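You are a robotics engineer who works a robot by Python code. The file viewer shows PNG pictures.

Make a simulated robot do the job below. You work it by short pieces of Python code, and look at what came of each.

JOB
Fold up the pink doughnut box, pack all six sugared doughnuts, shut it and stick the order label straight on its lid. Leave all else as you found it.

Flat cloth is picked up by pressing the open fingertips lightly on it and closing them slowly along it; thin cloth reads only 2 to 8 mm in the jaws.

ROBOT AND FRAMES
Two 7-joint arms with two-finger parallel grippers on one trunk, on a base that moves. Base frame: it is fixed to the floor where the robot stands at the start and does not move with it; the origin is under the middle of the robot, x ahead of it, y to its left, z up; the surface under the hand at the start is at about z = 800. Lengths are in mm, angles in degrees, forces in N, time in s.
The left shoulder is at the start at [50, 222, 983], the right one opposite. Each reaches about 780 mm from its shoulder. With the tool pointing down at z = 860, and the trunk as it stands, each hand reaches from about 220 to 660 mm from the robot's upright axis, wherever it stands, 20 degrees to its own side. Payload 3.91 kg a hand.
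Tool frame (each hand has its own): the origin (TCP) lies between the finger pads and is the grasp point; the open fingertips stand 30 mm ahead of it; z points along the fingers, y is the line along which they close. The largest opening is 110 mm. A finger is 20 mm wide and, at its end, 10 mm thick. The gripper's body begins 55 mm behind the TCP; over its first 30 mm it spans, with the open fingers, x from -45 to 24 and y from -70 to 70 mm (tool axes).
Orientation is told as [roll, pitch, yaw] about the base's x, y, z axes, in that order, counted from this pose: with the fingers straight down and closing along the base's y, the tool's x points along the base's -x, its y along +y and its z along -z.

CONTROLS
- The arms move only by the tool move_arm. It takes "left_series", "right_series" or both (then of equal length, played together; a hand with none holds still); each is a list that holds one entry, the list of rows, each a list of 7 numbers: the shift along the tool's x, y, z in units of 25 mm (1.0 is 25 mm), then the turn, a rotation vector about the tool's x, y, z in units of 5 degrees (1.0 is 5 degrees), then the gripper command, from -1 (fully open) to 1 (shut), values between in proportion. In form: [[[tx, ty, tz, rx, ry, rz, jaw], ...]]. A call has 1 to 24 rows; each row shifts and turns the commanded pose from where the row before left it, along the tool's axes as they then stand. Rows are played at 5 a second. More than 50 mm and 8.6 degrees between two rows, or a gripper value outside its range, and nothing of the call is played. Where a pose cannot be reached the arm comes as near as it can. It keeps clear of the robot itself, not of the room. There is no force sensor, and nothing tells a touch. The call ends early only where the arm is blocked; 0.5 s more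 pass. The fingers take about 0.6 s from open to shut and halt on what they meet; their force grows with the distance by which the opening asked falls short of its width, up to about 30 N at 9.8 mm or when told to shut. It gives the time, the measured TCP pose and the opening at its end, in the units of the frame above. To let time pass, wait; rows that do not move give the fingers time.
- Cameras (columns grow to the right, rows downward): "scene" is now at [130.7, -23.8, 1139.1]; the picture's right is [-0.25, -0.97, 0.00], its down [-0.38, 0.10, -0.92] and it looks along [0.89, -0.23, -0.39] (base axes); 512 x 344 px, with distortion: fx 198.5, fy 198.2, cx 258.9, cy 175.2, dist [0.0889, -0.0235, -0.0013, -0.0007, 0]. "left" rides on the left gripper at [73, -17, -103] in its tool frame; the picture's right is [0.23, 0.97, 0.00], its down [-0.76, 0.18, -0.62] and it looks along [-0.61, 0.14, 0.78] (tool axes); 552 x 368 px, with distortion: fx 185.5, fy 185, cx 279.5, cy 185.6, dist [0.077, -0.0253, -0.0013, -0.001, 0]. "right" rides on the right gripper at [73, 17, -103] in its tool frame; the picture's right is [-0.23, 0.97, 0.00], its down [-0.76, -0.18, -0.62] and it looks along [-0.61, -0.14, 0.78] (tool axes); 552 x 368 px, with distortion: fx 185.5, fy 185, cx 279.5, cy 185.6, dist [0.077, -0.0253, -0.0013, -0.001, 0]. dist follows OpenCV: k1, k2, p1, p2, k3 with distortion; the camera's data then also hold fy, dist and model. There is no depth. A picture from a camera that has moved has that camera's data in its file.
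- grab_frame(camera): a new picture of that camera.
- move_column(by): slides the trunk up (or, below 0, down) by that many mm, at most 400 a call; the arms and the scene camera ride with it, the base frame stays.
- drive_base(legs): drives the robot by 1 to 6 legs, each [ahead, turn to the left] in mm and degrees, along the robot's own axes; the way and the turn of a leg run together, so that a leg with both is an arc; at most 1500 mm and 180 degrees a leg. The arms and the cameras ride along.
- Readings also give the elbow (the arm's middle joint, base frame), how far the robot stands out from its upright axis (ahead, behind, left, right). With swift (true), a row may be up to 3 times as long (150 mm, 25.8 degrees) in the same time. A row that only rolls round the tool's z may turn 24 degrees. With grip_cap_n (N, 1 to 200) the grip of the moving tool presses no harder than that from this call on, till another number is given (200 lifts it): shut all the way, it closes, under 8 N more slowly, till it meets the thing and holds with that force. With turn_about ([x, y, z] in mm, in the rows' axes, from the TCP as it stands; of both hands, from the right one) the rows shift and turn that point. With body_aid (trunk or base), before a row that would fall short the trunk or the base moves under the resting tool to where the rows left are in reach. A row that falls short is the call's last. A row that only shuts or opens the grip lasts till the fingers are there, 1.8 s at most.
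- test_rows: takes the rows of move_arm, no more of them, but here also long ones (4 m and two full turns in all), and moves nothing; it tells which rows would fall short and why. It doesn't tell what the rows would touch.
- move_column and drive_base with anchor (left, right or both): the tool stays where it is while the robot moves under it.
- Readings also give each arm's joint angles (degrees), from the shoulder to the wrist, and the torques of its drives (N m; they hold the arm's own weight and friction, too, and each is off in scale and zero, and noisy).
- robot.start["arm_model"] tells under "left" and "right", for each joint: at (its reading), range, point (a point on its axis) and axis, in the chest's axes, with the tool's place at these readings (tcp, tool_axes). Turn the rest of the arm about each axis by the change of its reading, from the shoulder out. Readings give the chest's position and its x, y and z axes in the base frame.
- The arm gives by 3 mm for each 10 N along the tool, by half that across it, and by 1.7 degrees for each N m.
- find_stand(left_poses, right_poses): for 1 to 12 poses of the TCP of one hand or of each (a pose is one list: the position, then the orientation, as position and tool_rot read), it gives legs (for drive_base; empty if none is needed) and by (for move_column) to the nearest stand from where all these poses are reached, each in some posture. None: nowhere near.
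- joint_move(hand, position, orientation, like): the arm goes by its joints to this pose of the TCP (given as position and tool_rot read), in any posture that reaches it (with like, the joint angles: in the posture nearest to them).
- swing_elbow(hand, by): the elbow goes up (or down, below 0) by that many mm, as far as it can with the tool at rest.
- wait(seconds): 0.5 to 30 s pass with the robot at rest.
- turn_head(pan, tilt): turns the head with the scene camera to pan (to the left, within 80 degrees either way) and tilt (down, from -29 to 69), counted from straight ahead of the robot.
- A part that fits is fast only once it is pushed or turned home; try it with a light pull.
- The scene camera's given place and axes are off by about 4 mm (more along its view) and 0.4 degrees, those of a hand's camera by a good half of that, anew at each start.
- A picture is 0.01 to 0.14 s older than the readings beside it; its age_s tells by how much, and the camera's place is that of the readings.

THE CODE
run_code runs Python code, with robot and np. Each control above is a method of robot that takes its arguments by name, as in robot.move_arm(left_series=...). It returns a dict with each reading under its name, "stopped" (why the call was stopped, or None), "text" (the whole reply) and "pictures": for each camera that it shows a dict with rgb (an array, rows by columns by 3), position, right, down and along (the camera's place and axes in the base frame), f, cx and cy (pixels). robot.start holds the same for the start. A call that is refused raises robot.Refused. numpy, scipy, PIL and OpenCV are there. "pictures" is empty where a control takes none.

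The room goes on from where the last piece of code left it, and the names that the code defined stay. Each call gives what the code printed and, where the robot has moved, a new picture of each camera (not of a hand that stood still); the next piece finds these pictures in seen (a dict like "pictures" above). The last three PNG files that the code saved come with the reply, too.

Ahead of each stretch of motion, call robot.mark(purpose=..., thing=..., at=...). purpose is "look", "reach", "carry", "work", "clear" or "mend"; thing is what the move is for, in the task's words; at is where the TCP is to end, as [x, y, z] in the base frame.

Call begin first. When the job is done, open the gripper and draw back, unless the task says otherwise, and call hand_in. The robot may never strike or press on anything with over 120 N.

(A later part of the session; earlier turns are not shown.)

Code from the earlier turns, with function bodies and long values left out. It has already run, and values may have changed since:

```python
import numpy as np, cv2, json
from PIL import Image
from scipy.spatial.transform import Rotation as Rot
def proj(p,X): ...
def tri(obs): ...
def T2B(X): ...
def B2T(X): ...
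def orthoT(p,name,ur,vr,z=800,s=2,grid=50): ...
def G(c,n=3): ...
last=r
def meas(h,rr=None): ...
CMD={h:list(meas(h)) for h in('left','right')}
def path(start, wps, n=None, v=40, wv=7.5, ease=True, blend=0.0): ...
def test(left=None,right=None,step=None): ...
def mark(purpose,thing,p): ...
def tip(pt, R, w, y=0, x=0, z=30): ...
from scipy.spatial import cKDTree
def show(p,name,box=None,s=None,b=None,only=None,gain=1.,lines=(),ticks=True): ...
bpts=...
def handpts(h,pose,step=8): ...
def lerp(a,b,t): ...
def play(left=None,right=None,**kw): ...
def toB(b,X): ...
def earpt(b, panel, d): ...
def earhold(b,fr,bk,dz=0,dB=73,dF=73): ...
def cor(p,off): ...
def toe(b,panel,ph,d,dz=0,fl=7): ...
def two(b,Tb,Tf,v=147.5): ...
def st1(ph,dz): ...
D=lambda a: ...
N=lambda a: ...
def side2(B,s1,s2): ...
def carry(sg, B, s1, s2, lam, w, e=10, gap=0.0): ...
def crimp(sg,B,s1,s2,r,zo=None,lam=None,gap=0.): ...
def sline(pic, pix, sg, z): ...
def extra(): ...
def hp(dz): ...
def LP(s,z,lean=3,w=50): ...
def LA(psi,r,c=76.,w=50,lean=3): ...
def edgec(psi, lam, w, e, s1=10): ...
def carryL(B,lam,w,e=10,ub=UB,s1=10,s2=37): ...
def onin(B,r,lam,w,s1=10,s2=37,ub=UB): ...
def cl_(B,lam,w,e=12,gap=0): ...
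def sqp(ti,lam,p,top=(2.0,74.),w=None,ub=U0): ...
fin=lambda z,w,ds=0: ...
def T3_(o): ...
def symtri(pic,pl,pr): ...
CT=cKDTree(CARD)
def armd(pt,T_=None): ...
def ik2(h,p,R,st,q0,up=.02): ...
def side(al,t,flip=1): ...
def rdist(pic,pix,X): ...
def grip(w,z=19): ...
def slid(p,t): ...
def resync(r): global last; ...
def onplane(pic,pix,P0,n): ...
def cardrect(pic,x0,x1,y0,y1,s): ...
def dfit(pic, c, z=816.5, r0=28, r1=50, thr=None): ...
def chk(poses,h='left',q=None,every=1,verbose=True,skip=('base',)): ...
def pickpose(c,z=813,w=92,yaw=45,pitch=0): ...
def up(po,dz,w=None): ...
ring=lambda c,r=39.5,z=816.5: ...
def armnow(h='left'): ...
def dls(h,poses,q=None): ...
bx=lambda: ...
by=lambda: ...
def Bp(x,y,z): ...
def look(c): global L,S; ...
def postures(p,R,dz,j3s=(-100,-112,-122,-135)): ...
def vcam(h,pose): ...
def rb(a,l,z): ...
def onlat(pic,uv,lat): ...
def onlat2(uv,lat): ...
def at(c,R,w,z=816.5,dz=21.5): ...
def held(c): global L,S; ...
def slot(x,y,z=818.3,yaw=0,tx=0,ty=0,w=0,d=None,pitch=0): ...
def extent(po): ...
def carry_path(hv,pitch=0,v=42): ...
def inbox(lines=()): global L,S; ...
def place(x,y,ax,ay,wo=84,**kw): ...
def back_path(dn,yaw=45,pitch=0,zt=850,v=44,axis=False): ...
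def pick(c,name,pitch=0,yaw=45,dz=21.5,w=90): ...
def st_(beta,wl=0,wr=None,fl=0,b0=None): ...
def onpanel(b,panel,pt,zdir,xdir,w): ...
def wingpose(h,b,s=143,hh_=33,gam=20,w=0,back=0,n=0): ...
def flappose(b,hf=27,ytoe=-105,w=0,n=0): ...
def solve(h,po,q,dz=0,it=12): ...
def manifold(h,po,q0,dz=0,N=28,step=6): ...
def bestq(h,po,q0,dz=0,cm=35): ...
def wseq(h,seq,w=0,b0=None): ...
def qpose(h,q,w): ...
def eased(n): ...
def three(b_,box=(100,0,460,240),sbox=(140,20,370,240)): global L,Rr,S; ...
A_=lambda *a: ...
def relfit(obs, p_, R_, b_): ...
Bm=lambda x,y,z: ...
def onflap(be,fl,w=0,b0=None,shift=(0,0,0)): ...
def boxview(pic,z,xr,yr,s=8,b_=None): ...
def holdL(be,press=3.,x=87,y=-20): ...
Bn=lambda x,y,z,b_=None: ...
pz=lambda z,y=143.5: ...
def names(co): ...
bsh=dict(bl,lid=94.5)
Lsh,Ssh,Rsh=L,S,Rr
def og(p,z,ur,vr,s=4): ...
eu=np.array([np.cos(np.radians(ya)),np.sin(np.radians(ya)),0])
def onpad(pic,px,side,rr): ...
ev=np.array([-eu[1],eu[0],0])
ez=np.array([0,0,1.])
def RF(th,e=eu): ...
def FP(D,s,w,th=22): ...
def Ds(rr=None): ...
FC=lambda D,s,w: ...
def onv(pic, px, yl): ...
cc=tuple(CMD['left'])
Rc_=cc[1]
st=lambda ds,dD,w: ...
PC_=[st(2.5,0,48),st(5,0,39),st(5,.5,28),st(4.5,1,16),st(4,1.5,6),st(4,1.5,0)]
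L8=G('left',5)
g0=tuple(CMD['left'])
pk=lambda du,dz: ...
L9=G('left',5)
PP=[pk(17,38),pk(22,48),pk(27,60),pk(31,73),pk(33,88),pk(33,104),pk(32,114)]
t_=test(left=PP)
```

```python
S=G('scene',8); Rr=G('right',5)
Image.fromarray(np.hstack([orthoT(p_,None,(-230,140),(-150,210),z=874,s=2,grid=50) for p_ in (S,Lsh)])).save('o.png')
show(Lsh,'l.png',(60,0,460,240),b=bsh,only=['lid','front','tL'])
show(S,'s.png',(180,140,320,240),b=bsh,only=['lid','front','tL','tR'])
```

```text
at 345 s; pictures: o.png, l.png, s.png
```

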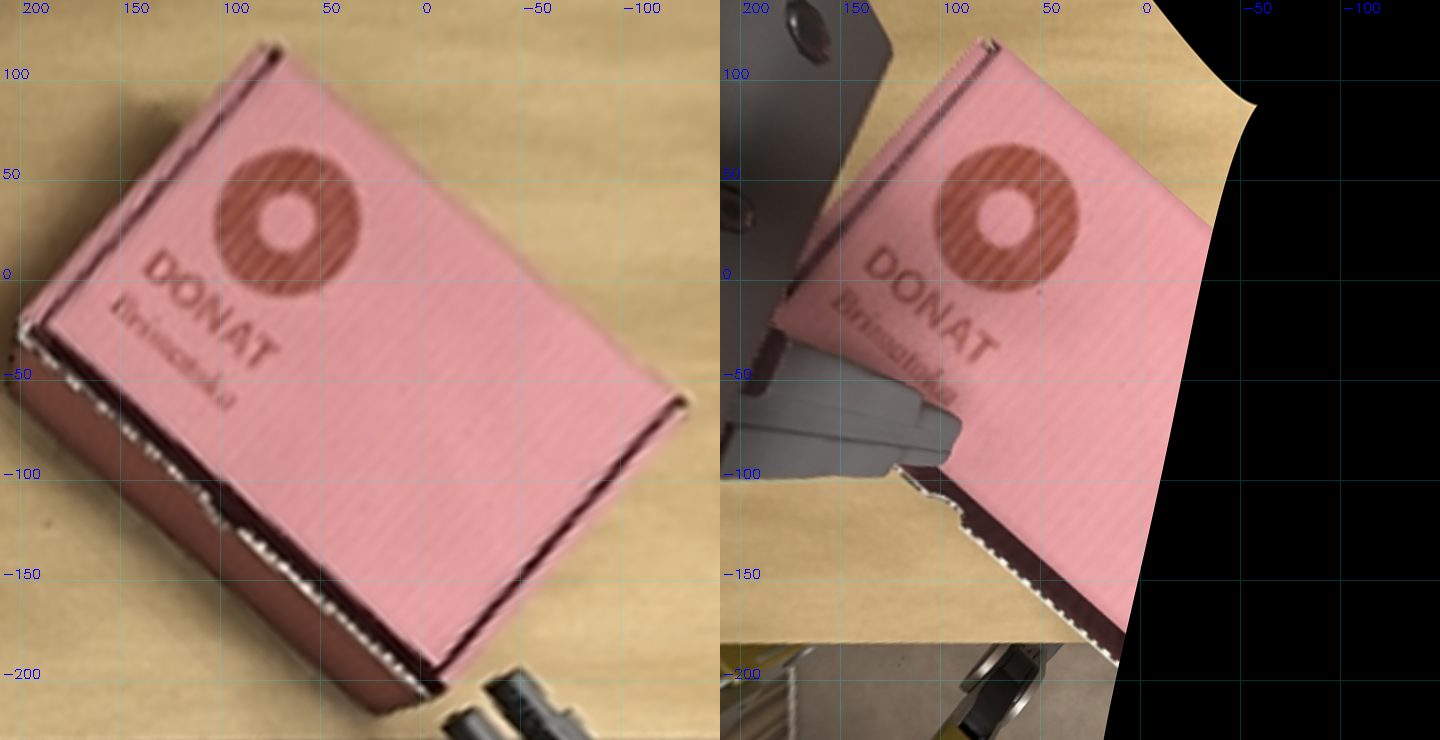

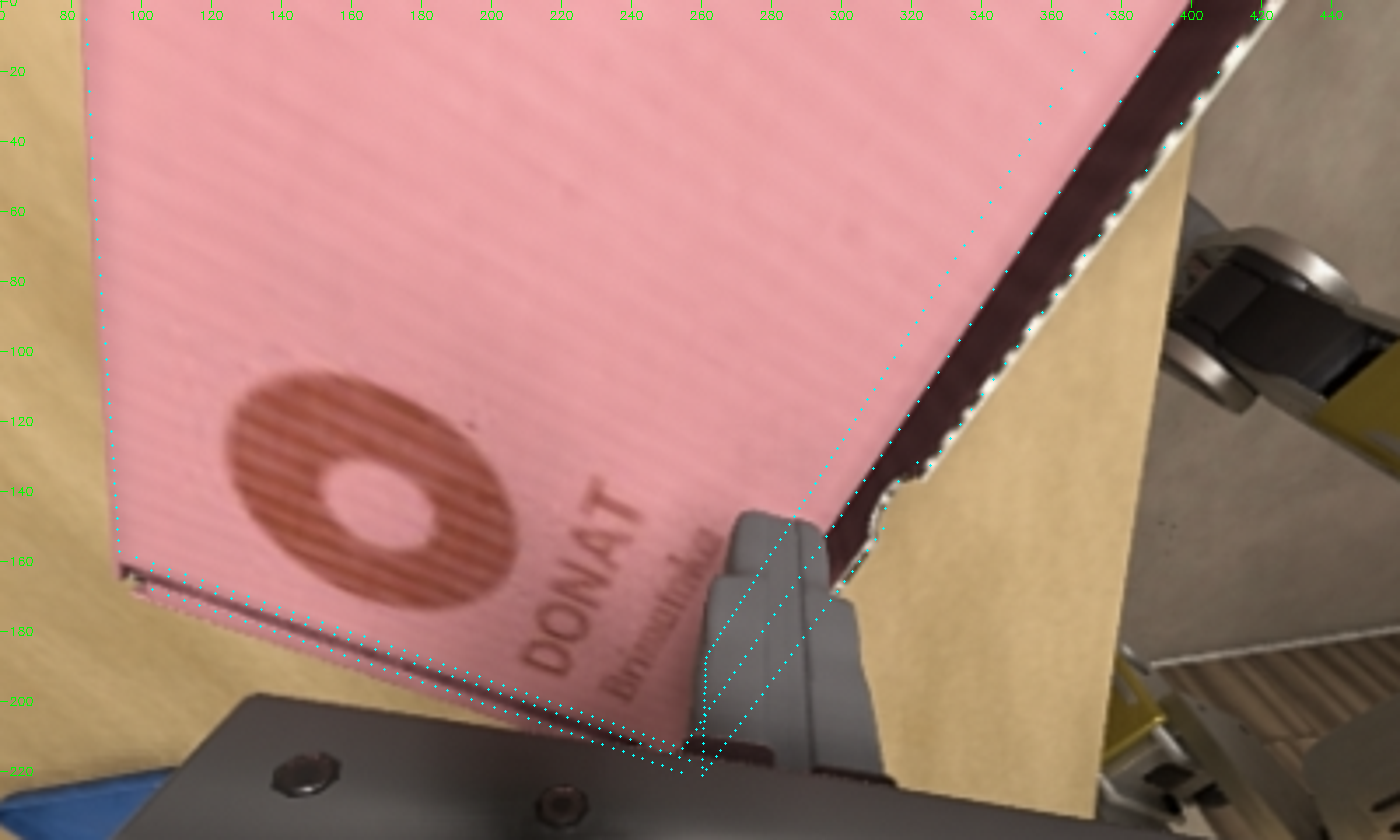

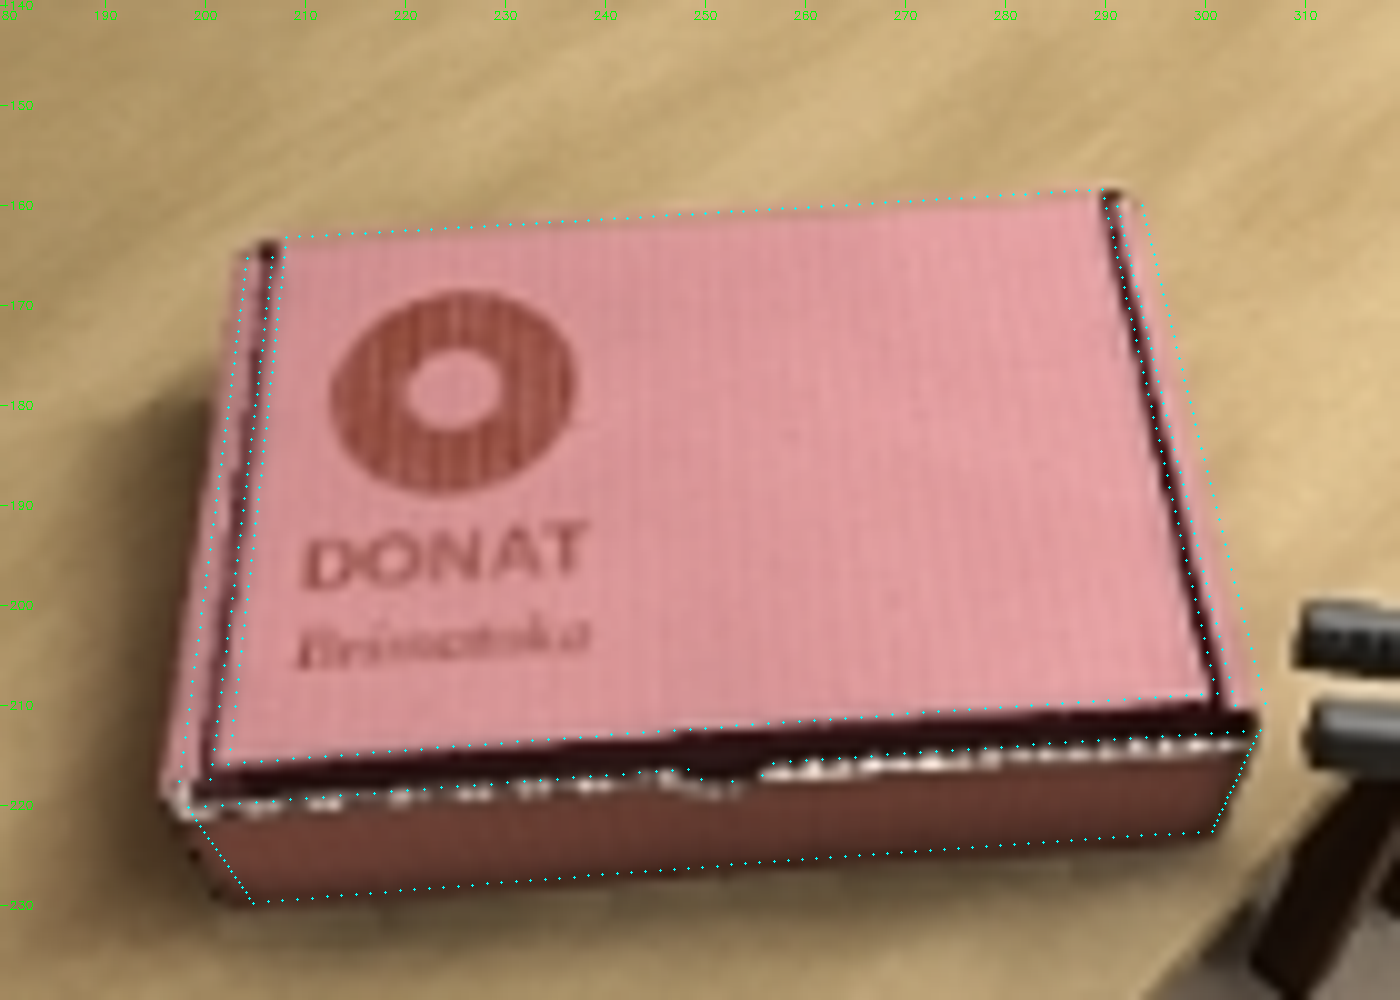

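```python
yb=-41.6; ex=np.array([np.cos(np.radians(yb)),np.sin(np.radians(yb)),0]); ey=np.array([-ex[1],ex[0],0])
Cl=np.array([-38.5,32.3,874.6])-17*ey
edir=lambda a:np.array([np.cos(np.radians(a)),np.sin(np.radians(a)),0])
def JP(x,z,th,w=0.,y=0.):
    # pose with the label's first bend (tool z=47.5) at x along the lid, z over it
    return tip(Cl+ex*x+ey*y+ez*z,RF(th,ex),w,z=47.5,x=0.4)
cc=tuple(CMD['left'])
for thl in (45,52):
    w1=(np.array([300,430,1040.]),RF(24,edir(-12)),0.); w2=(np.array([205,250,1035.]),RF(30,edir(-25)),0.)
    hvB=JP(0,95,thl)
    PCa=path(cc,[w1,w2,hvB],v=42,blend=1.3)
    PD=path(hvB,[JP(-19,2,thl)],n=3)
    print('theta',thl,len(PCa)); chk(PCa+PD,every=3)
    print('label-card',min(CT.query(np.array([po[0]+po[1]@np.array([x_,0,47.5])-ez*d_ for x_ in(-38,0,38) for d_ in(0,38,76)]))[0].min() for po in PCa))
    test(left=PCa+PD)
```

```text
theta 45 23
0 [ 313.  724. 1035.] q [ 86 111 -94  68 -85  61 -91] elb [ -45.  714. 1244.] armcard,handcard,armbox,handbox,jmargin,reach (120, 131, 417, 571, 36, 508)
3 [ 308.  612. 1037.] q [ 83 110 -91  87 -94  61 -71] elb [ -37.  710. 1249.] armcard,handcard,armbox,handbox,jmargin,reach (122, 124, 417, 489, 37, 452)
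6 [ 303.  490. 1039.] q [  82  100  -88   98 -103   64  -54] elb [   3.  683. 1244.] armcard,handcard,armbox,handbox,jmargin,reach (123, 118, 417, 409, 46, 415)
9 [ 272.  376. 1039.] q [  82   90  -88  107 -112   67  -38] elb [  43.  645. 1237.] armcard,handcard,armbox,handbox,jmargin,reach (117, 85, 389, 328, 37, 380)
12 [ 213.  271. 1035.] q [  82   77  -88  116 -121   72  -24] elb [  79.  592. 1227.] armcard,handcard,armbox,handbox,jmargin,reach (96, 57, 318, 240, 28, 343)
15 [ 126.  191. 1026.] q [  80   63  -90  126 -134   79   -6] elb [ 105.  523. 1211.] armcard,handcard,armbox,handbox,jmargin,reach (93, 105, 261, 147, 18, 303)
18 [  29.  119. 1015.] q [  84   41 -101  128 -142   87   12] elb [ 111.  410. 1212.] armcard,handcard,armbox,handbox,jmargin,reach (96, 192, 232, 112, 16, 294)
21 [ -62.   52. 1005.] q [  94   15 -114  120 -140   88   30] elb [  63.  282. 1250.] armcard,handcard,armbox,handbox,jmargin,reach (154, 280, 217, 103, 24, 327)
24 [-86.  52. 931.] q [  90    4 -127  114 -145   84   42] elb [  30.  242. 1228.] armcard,handcard,armbox,handbox,jmargin,reach (163, 272, 151, 30, 19, 354)
25 [-89.  55. 910.] q [  87    3 -129  112 -148   84   44] elb [  26.  238. 1212.] armcard,handcard,armbox,handbox,jmargin,reach (156, 266, 134, 9, 16, 362)
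min [ 86  57 134   9  16 292] maxreach 508
label-card 177.98334205384577
every row is in reach
theta 52 23
0 [ 313.  724. 1035.] q [ 86 111 -94  68 -85  61 -91] elb [ -45.  714. 1244.] armcard,handcard,armbox,handbox,jmargin,reach (120, 131, 417, 571, 36, 508)
3 [ 308.  611. 1037.] q [ 83 110 -91  87 -94  61 -71] elb [ -37.  710. 1249.] armcard,handcard,armbox,handbox,jmargin,reach (122, 124, 417, 489, 37, 452)
6 [ 303.  490. 1039.] q [  82  100  -88   98 -103   64  -54] elb [   3.  683. 1244.] armcard,handcard,armbox,handbox,jmargin,reach (123, 118, 417, 409, 46, 415)
9 [ 271.  376. 1038.] q [  82   90  -88  107 -112   68  -38] elb [  43.  645. 1237.] armcard,handcard,armbox,handbox,jmargin,reach (117, 85, 389, 327, 37, 380)
12 [ 213.  271. 1035.] q [  82   77  -88  116 -121   72  -24] elb [  79.  592. 1227.] armcard,handcard,armbox,handbox,jmargin,reach (96, 57, 317, 239, 28, 343)
15 [ 124.  191. 1025.] q [  79   63  -91  127 -137   79   -5] elb [ 104.  525. 1209.] armcard,handcard,armbox,handbox,jmargin,reach (90, 103, 256, 146, 17, 298)
18 [  27.  120. 1012.] q [  94   38 -115  129 -145   84   23] elb [ 110.  393. 1247.] armcard,handcard,armbox,handbox,jmargin,reach (121, 189, 221, 110, 15, 286)
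21 [ -64.   54. 1001.] q [ 100    7 -124  121 -142   88   43] elb [  40.  256. 1281.] armcard,handcard,armbox,handbox,jmargin,reach (192, 275, 202, 101, 22, 322)
24 [-89.  55. 927.] q [  89    0 -131  113 -151   89   48] elb [  16.  228. 1220.] armcard,handcard,armbox,handbox,jmargin,reach (170, 266, 141, 27, 13, 355)
25 [-92.  57. 906.] q [  86   -1 -133  111 -153   89   49] elb [  11.  226. 1203.] armcard,handcard,armbox,handbox,jmargin,reach (162, 260, 126, 7, 11, 365)
min [ 89  57 126   7  11 284] maxreach 508
label-card 177.86914966000668
every row is in reach
at 345 s; pictures: scene
```

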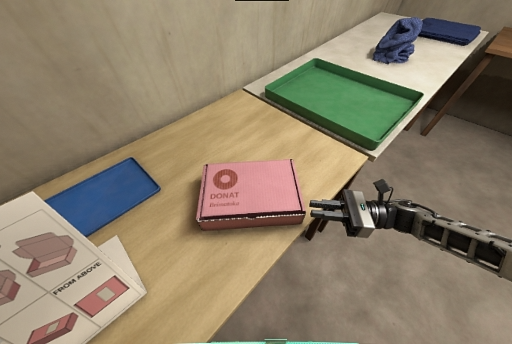

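```python
thl=48; cc=tuple(CMD['left'])
w1=(np.array([305,430,1036.]),RF(21,edir(-12)),0.); w2=(np.array([210,245,1030.]),RF(21,edir(-25)),0.); w3=(np.array([50,115,1018.]),RF(28,edir(-37)),0.)
hvB=JP(0,92,thl)
PCa=path(cc,[w1,w2,w3,hvB],v=42,wv=6,blend=1.3)
chk(PCa,verbose=False); t_=test(left=PCa)
if 'every row' in t_['text']:
    mark('carry','order label',JP(-19,2,thl)[0]); play(left=PCa)
    L11=G('left',5); R11=G('right',5); S11=G('scene',5); show(L11,'l.png',gain=1.1); show(R11,'r.png'); show(S11,'s.png',(150,100,370,270))
```

```text
min [ 73  74 206  98  22 317] maxreach 509
every row is in reach
left p [-74.4  44.3 998.3] rpy [-48.1   0.1  48.4] w 0.0 | meas-cmd [ 1.5  1.  -0.1] [-0.1 -0.  -0. ] q [  81   14 -107  119 -152   97   24] elb [  59.  285. 1191.]
right p [-231.2  -40.1  887.8] rpy [-88.1  82.5 130.5] w 20.0 | meas-cmd [ 4.9 -2.3  1.9] [-0.2  0.2  0.2] q [  20   51  -60   80  -16   62 -122] elb [-598.  -77. 1060.]
t 350.5 chest [-376.  327. 1242.] stopped None
at 350 s; pictures: scene, left, l.png, r.png, s.png
```

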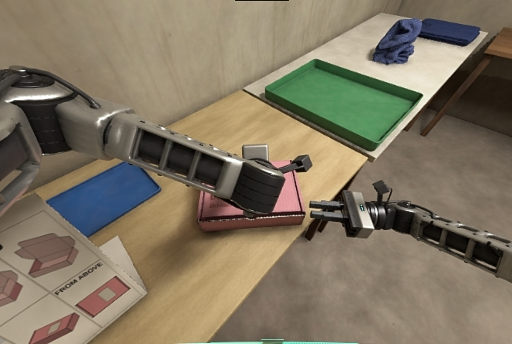

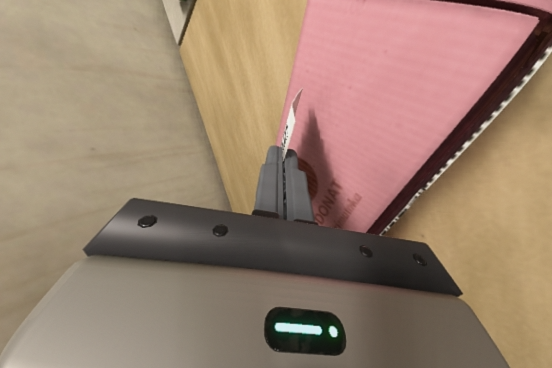

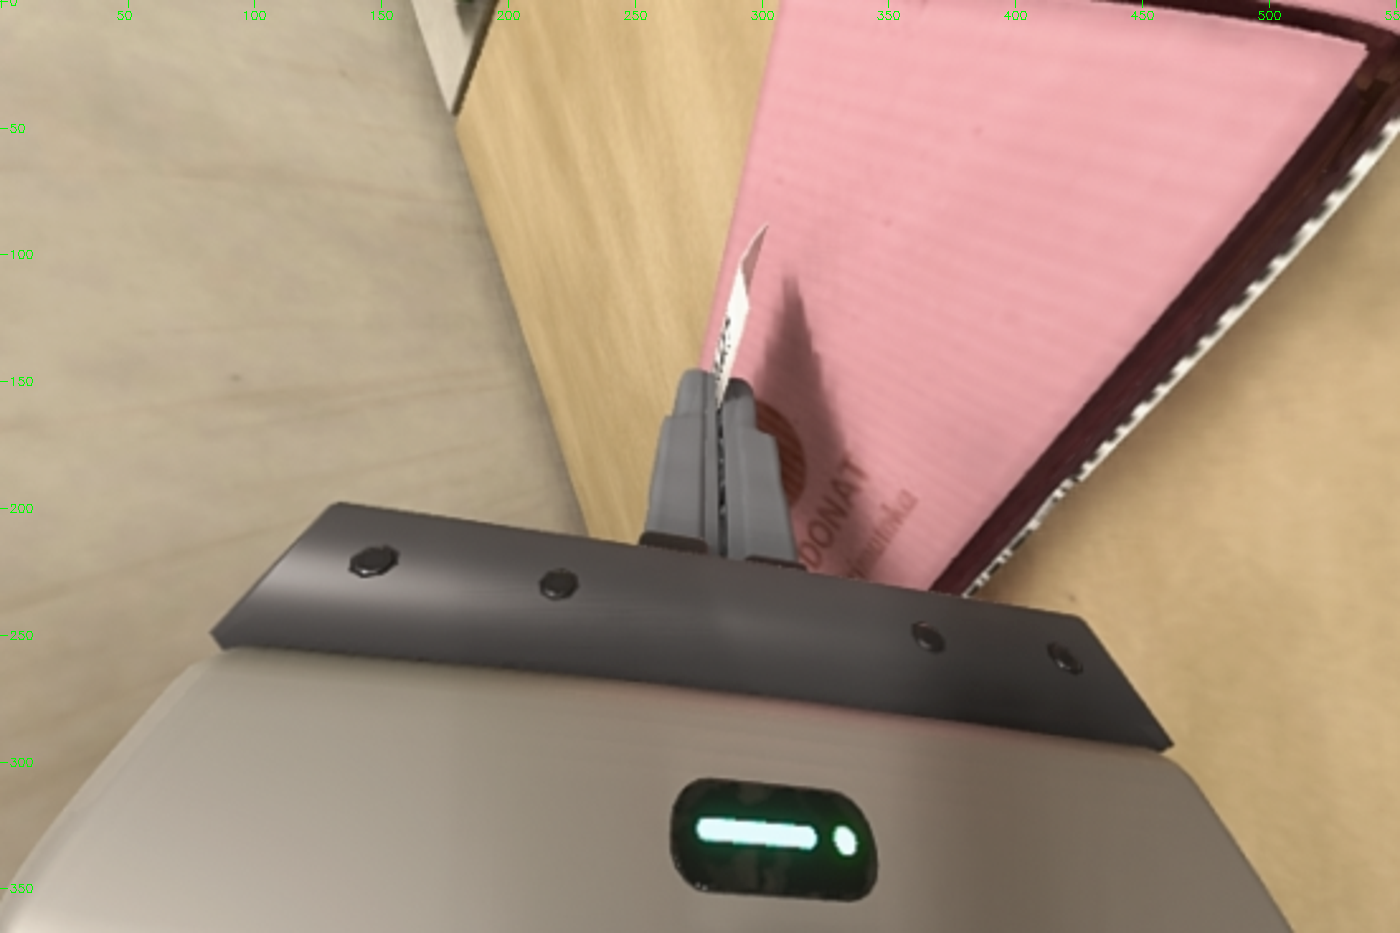

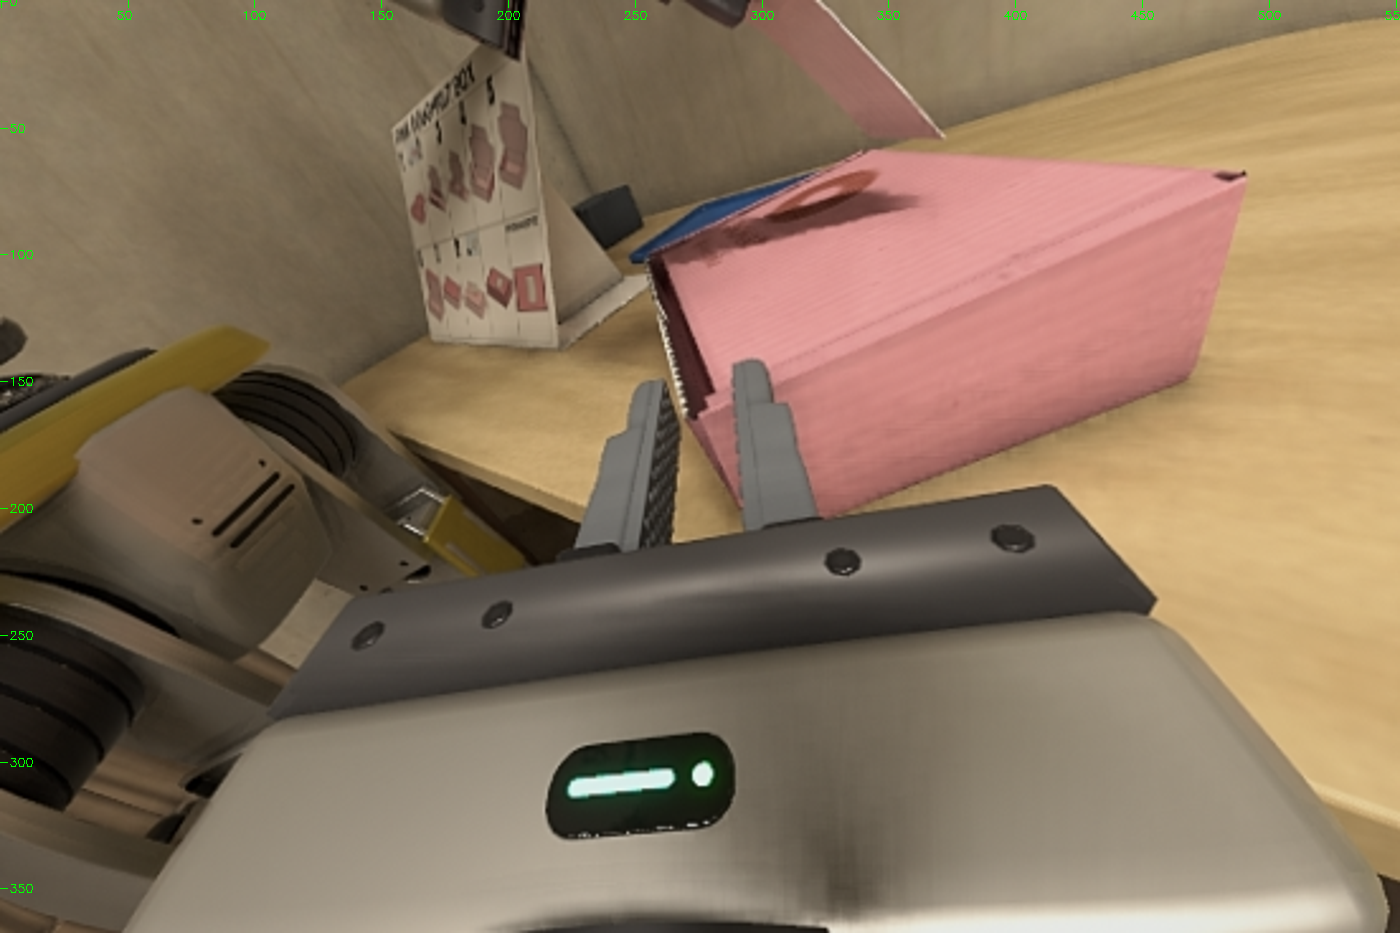

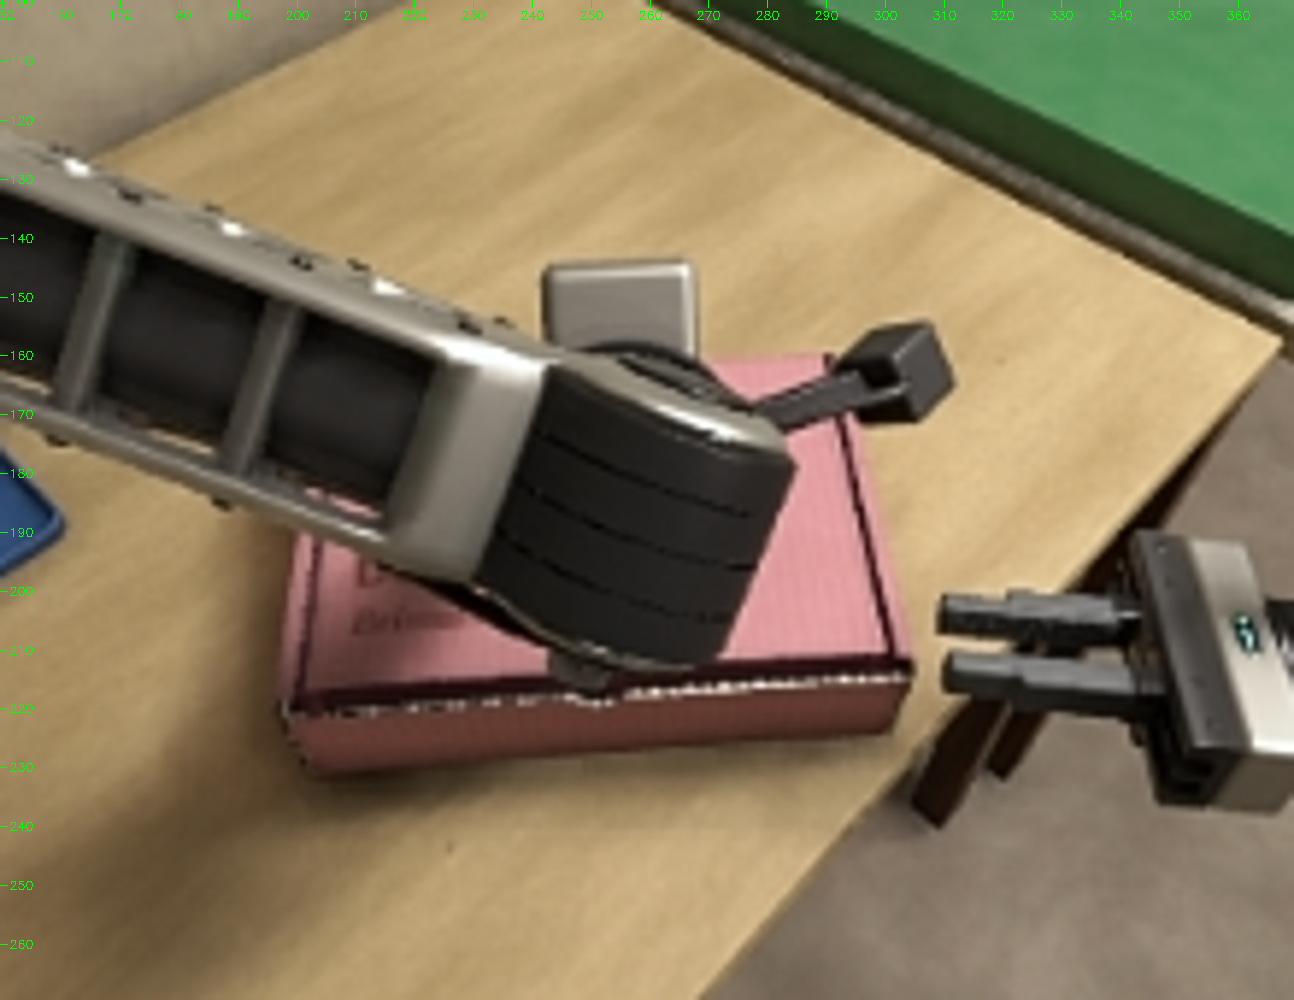

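```python
toL=lambda X:np.array([(X-Cl)@ex,(X-Cl)@ey,(X-Cl)@ez])
pm,Rm,wm=meas('left')
t_=tri([(L11,(302,88.7)),(R11,(372,53.7))]); X_=B2T(t_[0]); print('far right corner',toL(X_).round(1),'tool',(Rm.T@(X_-pm)).round(1),t_[1])
def lidview(pic,z=0,xr=(-115,115),yr=(-140,175),s=4):
    xs=np.arange(xr[1],xr[0],-1/s); ys=np.arange(yr[1],yr[0],-1/s); X,Y=np.meshgrid(xs,ys,indexing='ij')
    P_=Cl+X.ravel()[:,None]*ex+Y.ravel()[:,None]*ey+(z+0.02*X.ravel())[:,None]*ez; uv=proj(pic,T2B(P_)).astype(np.float32)
    im=np.ascontiguousarray(cv2.remap(pic['rgb'],uv[:,0].reshape(X.shape),uv[:,1].reshape(X.shape),cv2.INTER_CUBIC))
    for hx,hy,cy in((90,129.5,17),(57,38,0)):
        for x_ in(-hx,hx):
            for y_ in np.arange(-hy,hy,3): cv2.circle(im,(int((yr[1]-y_-cy)*s),int((xr[1]-x_)*s)),0,(0,255,255),-1)
        for y_ in(-hy,hy):
            for x_ in np.arange(-hx,hx,3): cv2.circle(im,(int((yr[1]-y_-cy)*s),int((xr[1]-x_)*s)),0,(0,255,255),-1)
    return im
Image.fromarray(lidview(L11)).save('o.png')
show(L11,'l.png',(260,70,340,180))
print('J1',toL(pm+Rm@np.array([0.4,0,47.5])).round(1))
```

```text
far right corner [ 45.3 -35.8  27.3] tool [ 37.7  18.3 124.1] [array([-0.1, -0. ]), array([-0. ,  0.1])]
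J1 [ 0.5  1.7 92. ]
at 350 s; pictures: o.png, l.png
```

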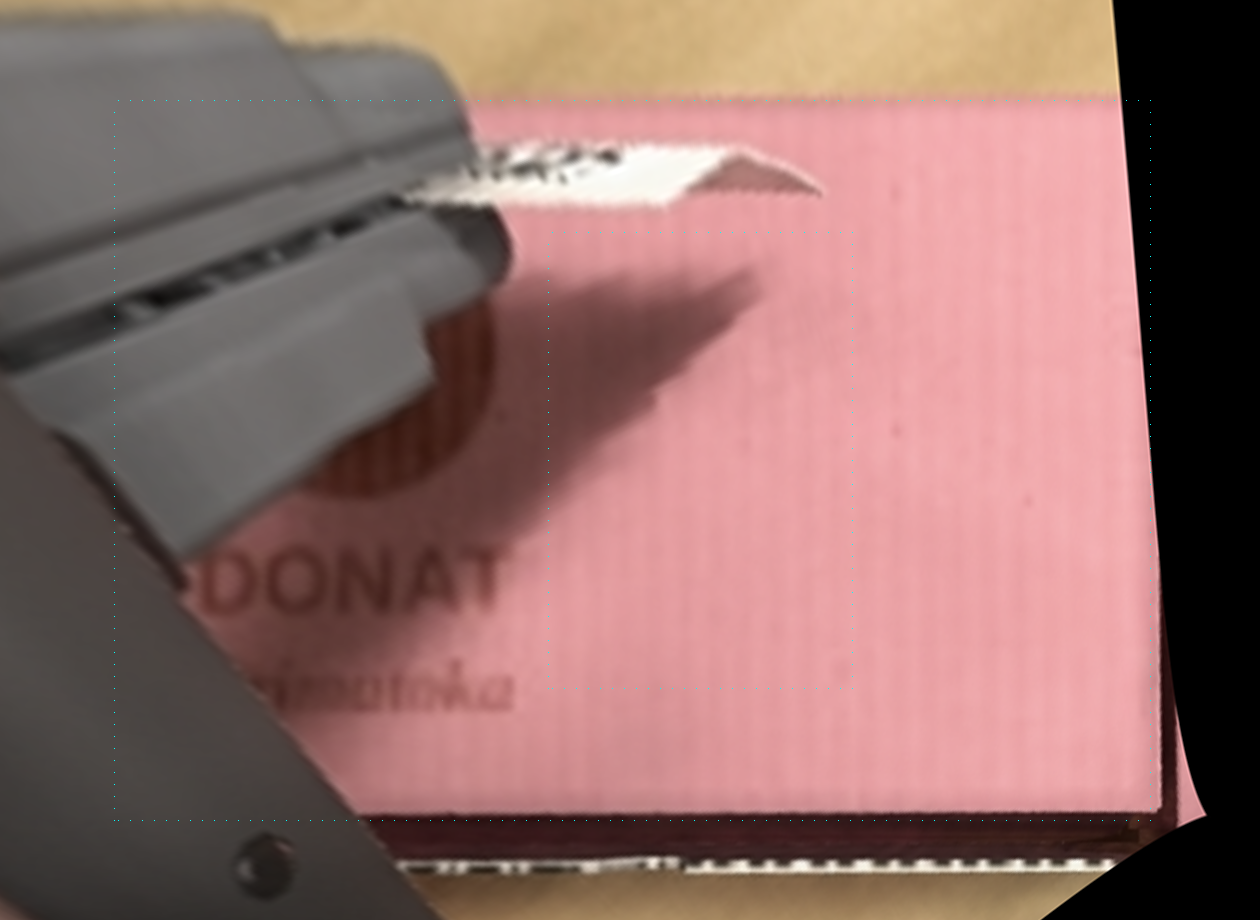

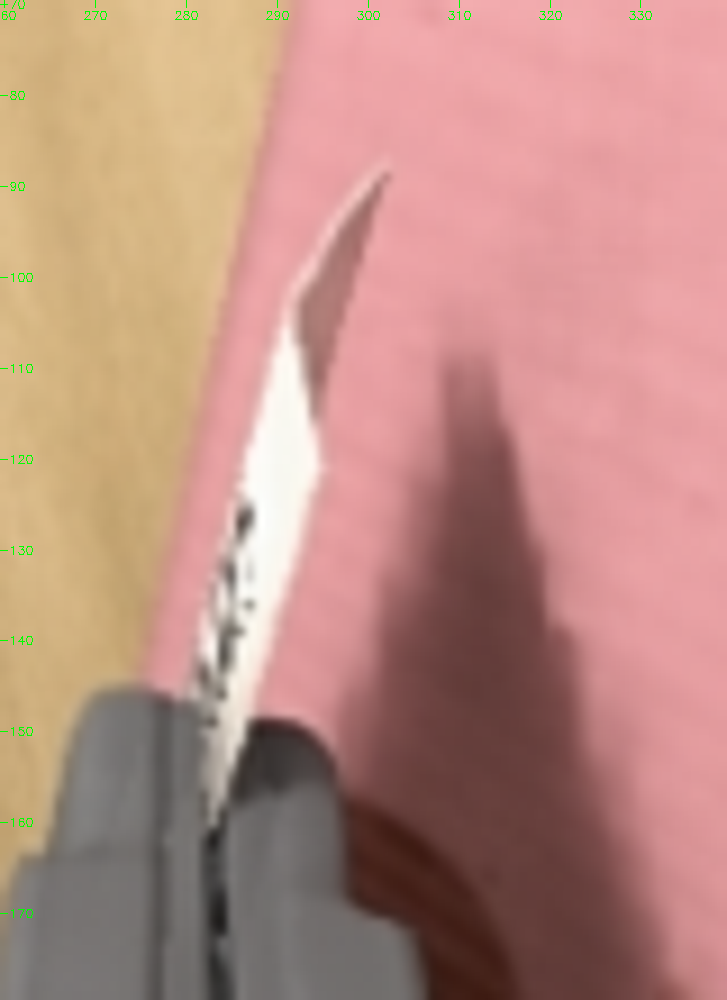

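```python
cc=tuple(CMD['left'])
arc=lambda a,L_=77.5:JP(57-L_*np.cos(np.radians(a)),L_*np.sin(np.radians(a))+1.2,thl,y=-1.2)
PD=[lerp(cc,arc(56),.35),lerp(cc,arc(56),.8),arc(55),arc(47),arc(38),arc(29),arc(20),arc(12),arc(6),arc(2.2)]
chk(PD,verbose=False); t_=test(left=PD)
if 'every row' in t_['text']:
    mark('carry','order label',PD[-1][0]); play(left=PD)
    L12=G('left',5); R12=G('right',5); show(L12,'l.png',(200,0,480,230)); show(R12,'r.png',(240,30,450,170)); Image.fromarray(lidview(L12)).save('o.png')
    pm,Rm,wm=meas('left'); print('J1',toL(pm+Rm@np.array([0.4,0,47.5])).round(1))
```

```text
min [151 265 133  11  14 339] maxreach 362
every row is in reach
left p [-91.3  55.5 910.8] rpy [-48.   -0.1  48.3] w 0.0 | meas-cmd [ 0.7 -0.5  0.2] [ 0.1 -0.1 -0.1] q [  77    8 -121  111 -158   91   35] elb [  34.  262. 1164.]
right p [-231.3  -40.1  887.8] rpy [-88.   82.5 130.7] w 20.0 | meas-cmd [ 4.8 -2.3  1.9] [-0.2  0.2  0.3] q [  20   51  -60   80  -16   61 -122] elb [-597.  -76. 1059.]
t 352.9 chest [-375.  327. 1242.] stopped None
J1 [-19.6  -1.1   4.4]
at 353 s; pictures: scene, left, l.png, r.png, o.png
```

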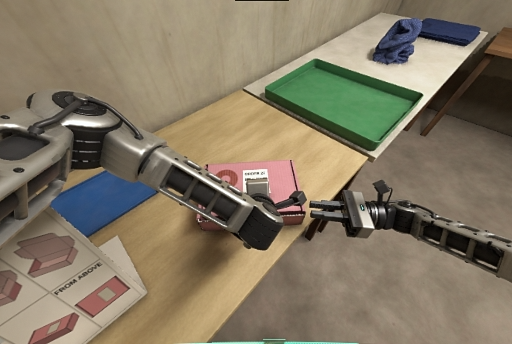

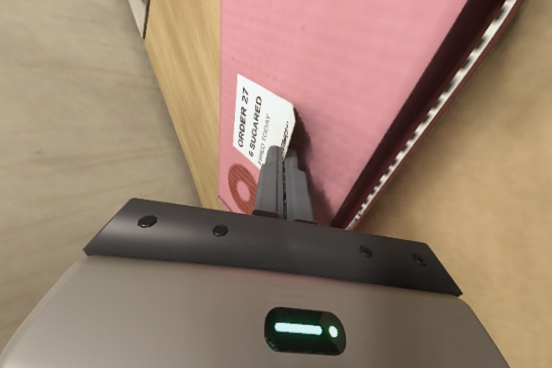

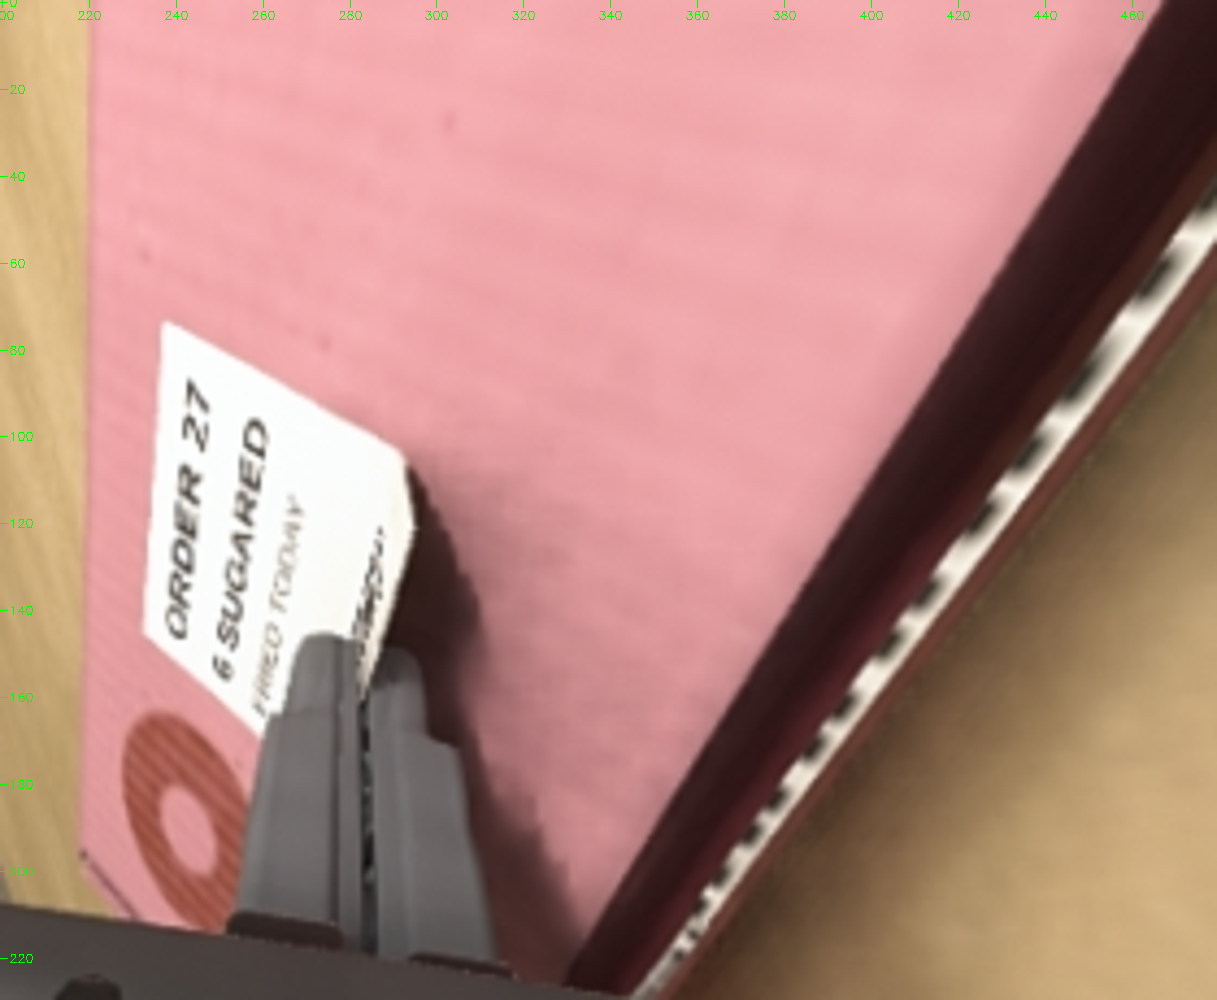

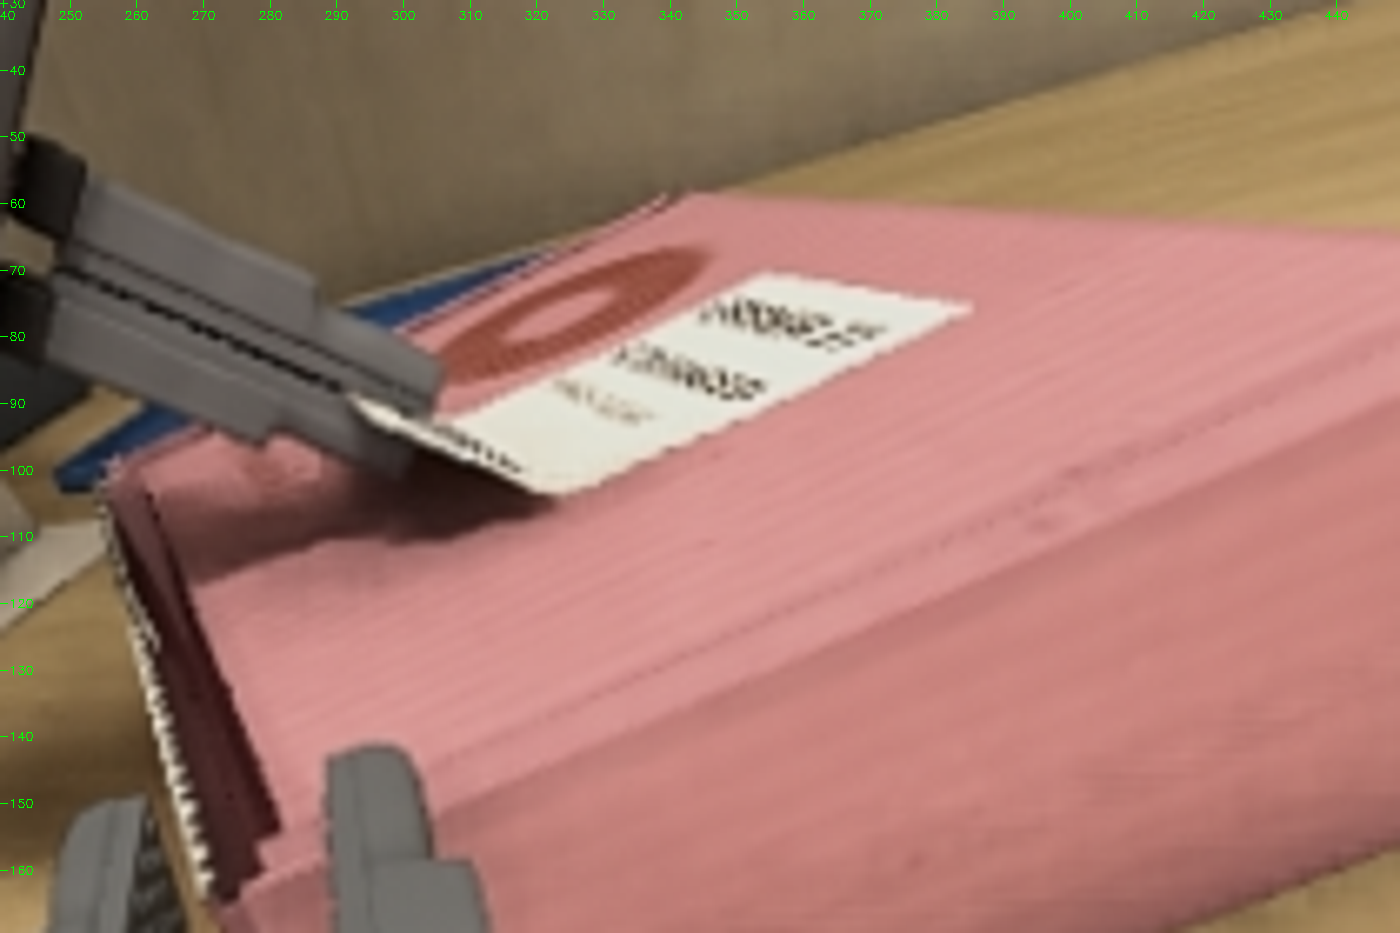

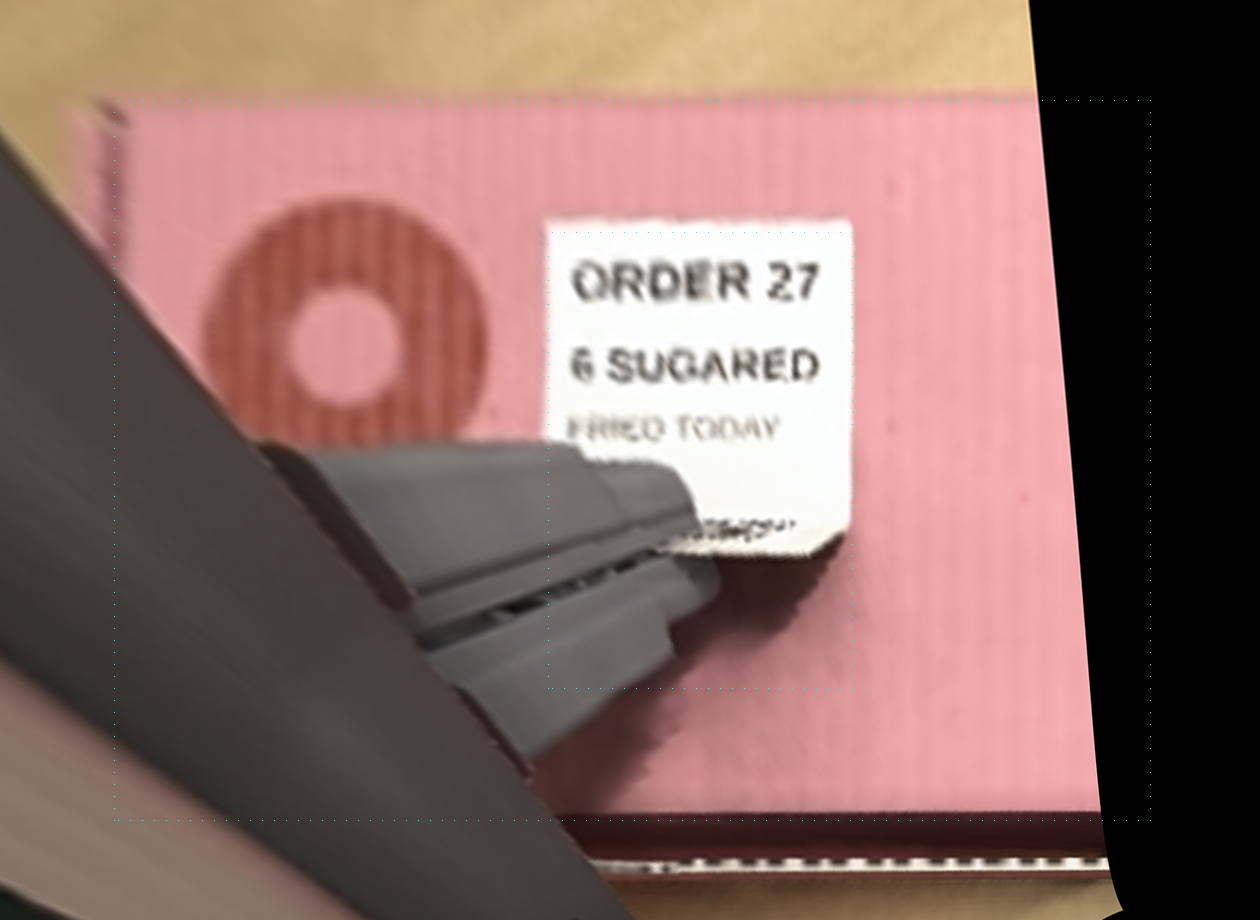

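```python
def RR(th):
    t_=np.radians(th); z_=ey*np.sin(t_)-ez*np.cos(t_); x_=ey*np.cos(t_)+ez*np.sin(t_); return np.c_[x_,np.cross(z_,x_),z_]
LPt=lambda x,y,z:Cl+ex*x+ey*y+ez*(z+0.02*x)
offr=meas('right')[0]-CMD['right'][0]
cr=tuple(CMD['right']); print(toL(cr[0]+cr[1][:,2]*30).round(1),np.degrees(Rot.from_matrix(RR(90).T@cr[1]).magnitude()))
r1=cor(tip(LPt(-45,-150,45),RR(68),10.),offr); r2=cor(tip(LPt(38,-70,45),RR(25),0.),offr); r3=cor(tip(LPt(40,0,30),RR(0),0.),offr); r4=cor(tip(LPt(40,0,12),RR(0),0.),offr)
PR=path(cr,[r1,r2,r3,r4],v=35,wv=8,blend=1.)
Hl=cKDTree(np.vstack(handpts('left',meas('left'))))
BT=cKDTree(np.vstack(list(bpts(dict(bsh,u=-44,v=36,yaw=-41.6)).values())))
print(len(PR),[round(Hl.query(np.vstack(handpts('right',po)))[0].min()) for po in PR])
print([round(BT.query(np.vstack(handpts('right',po)))[0].min()) for po in PR])
out_=dls('right',PR); al=armnow('left'); sg=lambda pt:np.vstack([np.linspace(pt[1],pt[3],12),np.linspace(pt[3],pt[5],12)])
print([round(cKDTree(sg(al)).query(sg(pt))[0].min()) for q_,pt in out_],out_[-1][0].round())
test(right=PR)
```

```text
[ -96.  -137.1   11.3] 12.515760065695538
14 [78, 77, 79, 85, 90, 72, 57, 55, 67, 52, 36, 35, 36, 36]
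[14, 22, 33, 39, 37, 34, 35, 37, 38, 38, 34, 30, 24, 12]
[365, 365, 365, 365, 364, 343, 324, 308, 294, 277, 255, 232, 214, 211] [  82.    4. -105.   66.  -92.   72.  -30.]
every row is in reach
at 353 s; pictures: scene
```

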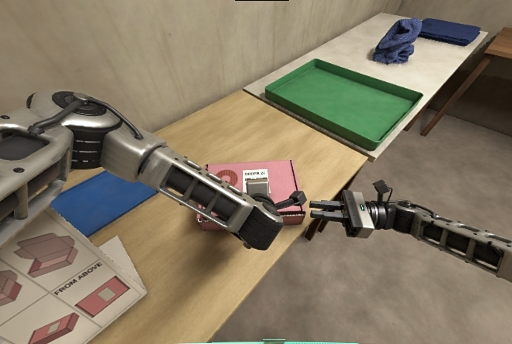

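```python
mark('reach','order label: press it on',tip(LPt(40,0,0),RR(0),0.)[0]); play(right=PR)
rh0=last
pm,Rm,wm=meas('right'); print('right toe',toL(pm+Rm[:,2]*30).round(1))
L13=G('left',5); R13=G('right',5); show(L13,'l.png',(180,0,420,230)); show(R13,'r.png')
```

```text
left p [-91.2  55.5 910.9] rpy [-48.   -0.1  48.3] w 0.0 | meas-cmd [ 0.8 -0.5  0.3] [ 0.1 -0.1 -0.1] q [  77    8 -121  111 -158   91   35] elb [  34.  262. 1164.]
right p [-23.6  -5.1 917.3] rpy [  -0.1    0.1 -131.6] w 0.2 | meas-cmd [ 1.1 -0.4  1.8] [ 0.1  0.  -0. ] q [  81    4 -104   66  -92   73  -30] elb [-291.  -74. 1192.]
t 356.7 chest [-376.  327. 1243.] stopped None
right toe [35.9 -1.  12.7]
at 357 s; pictures: scene, right, l.png, r.png
```

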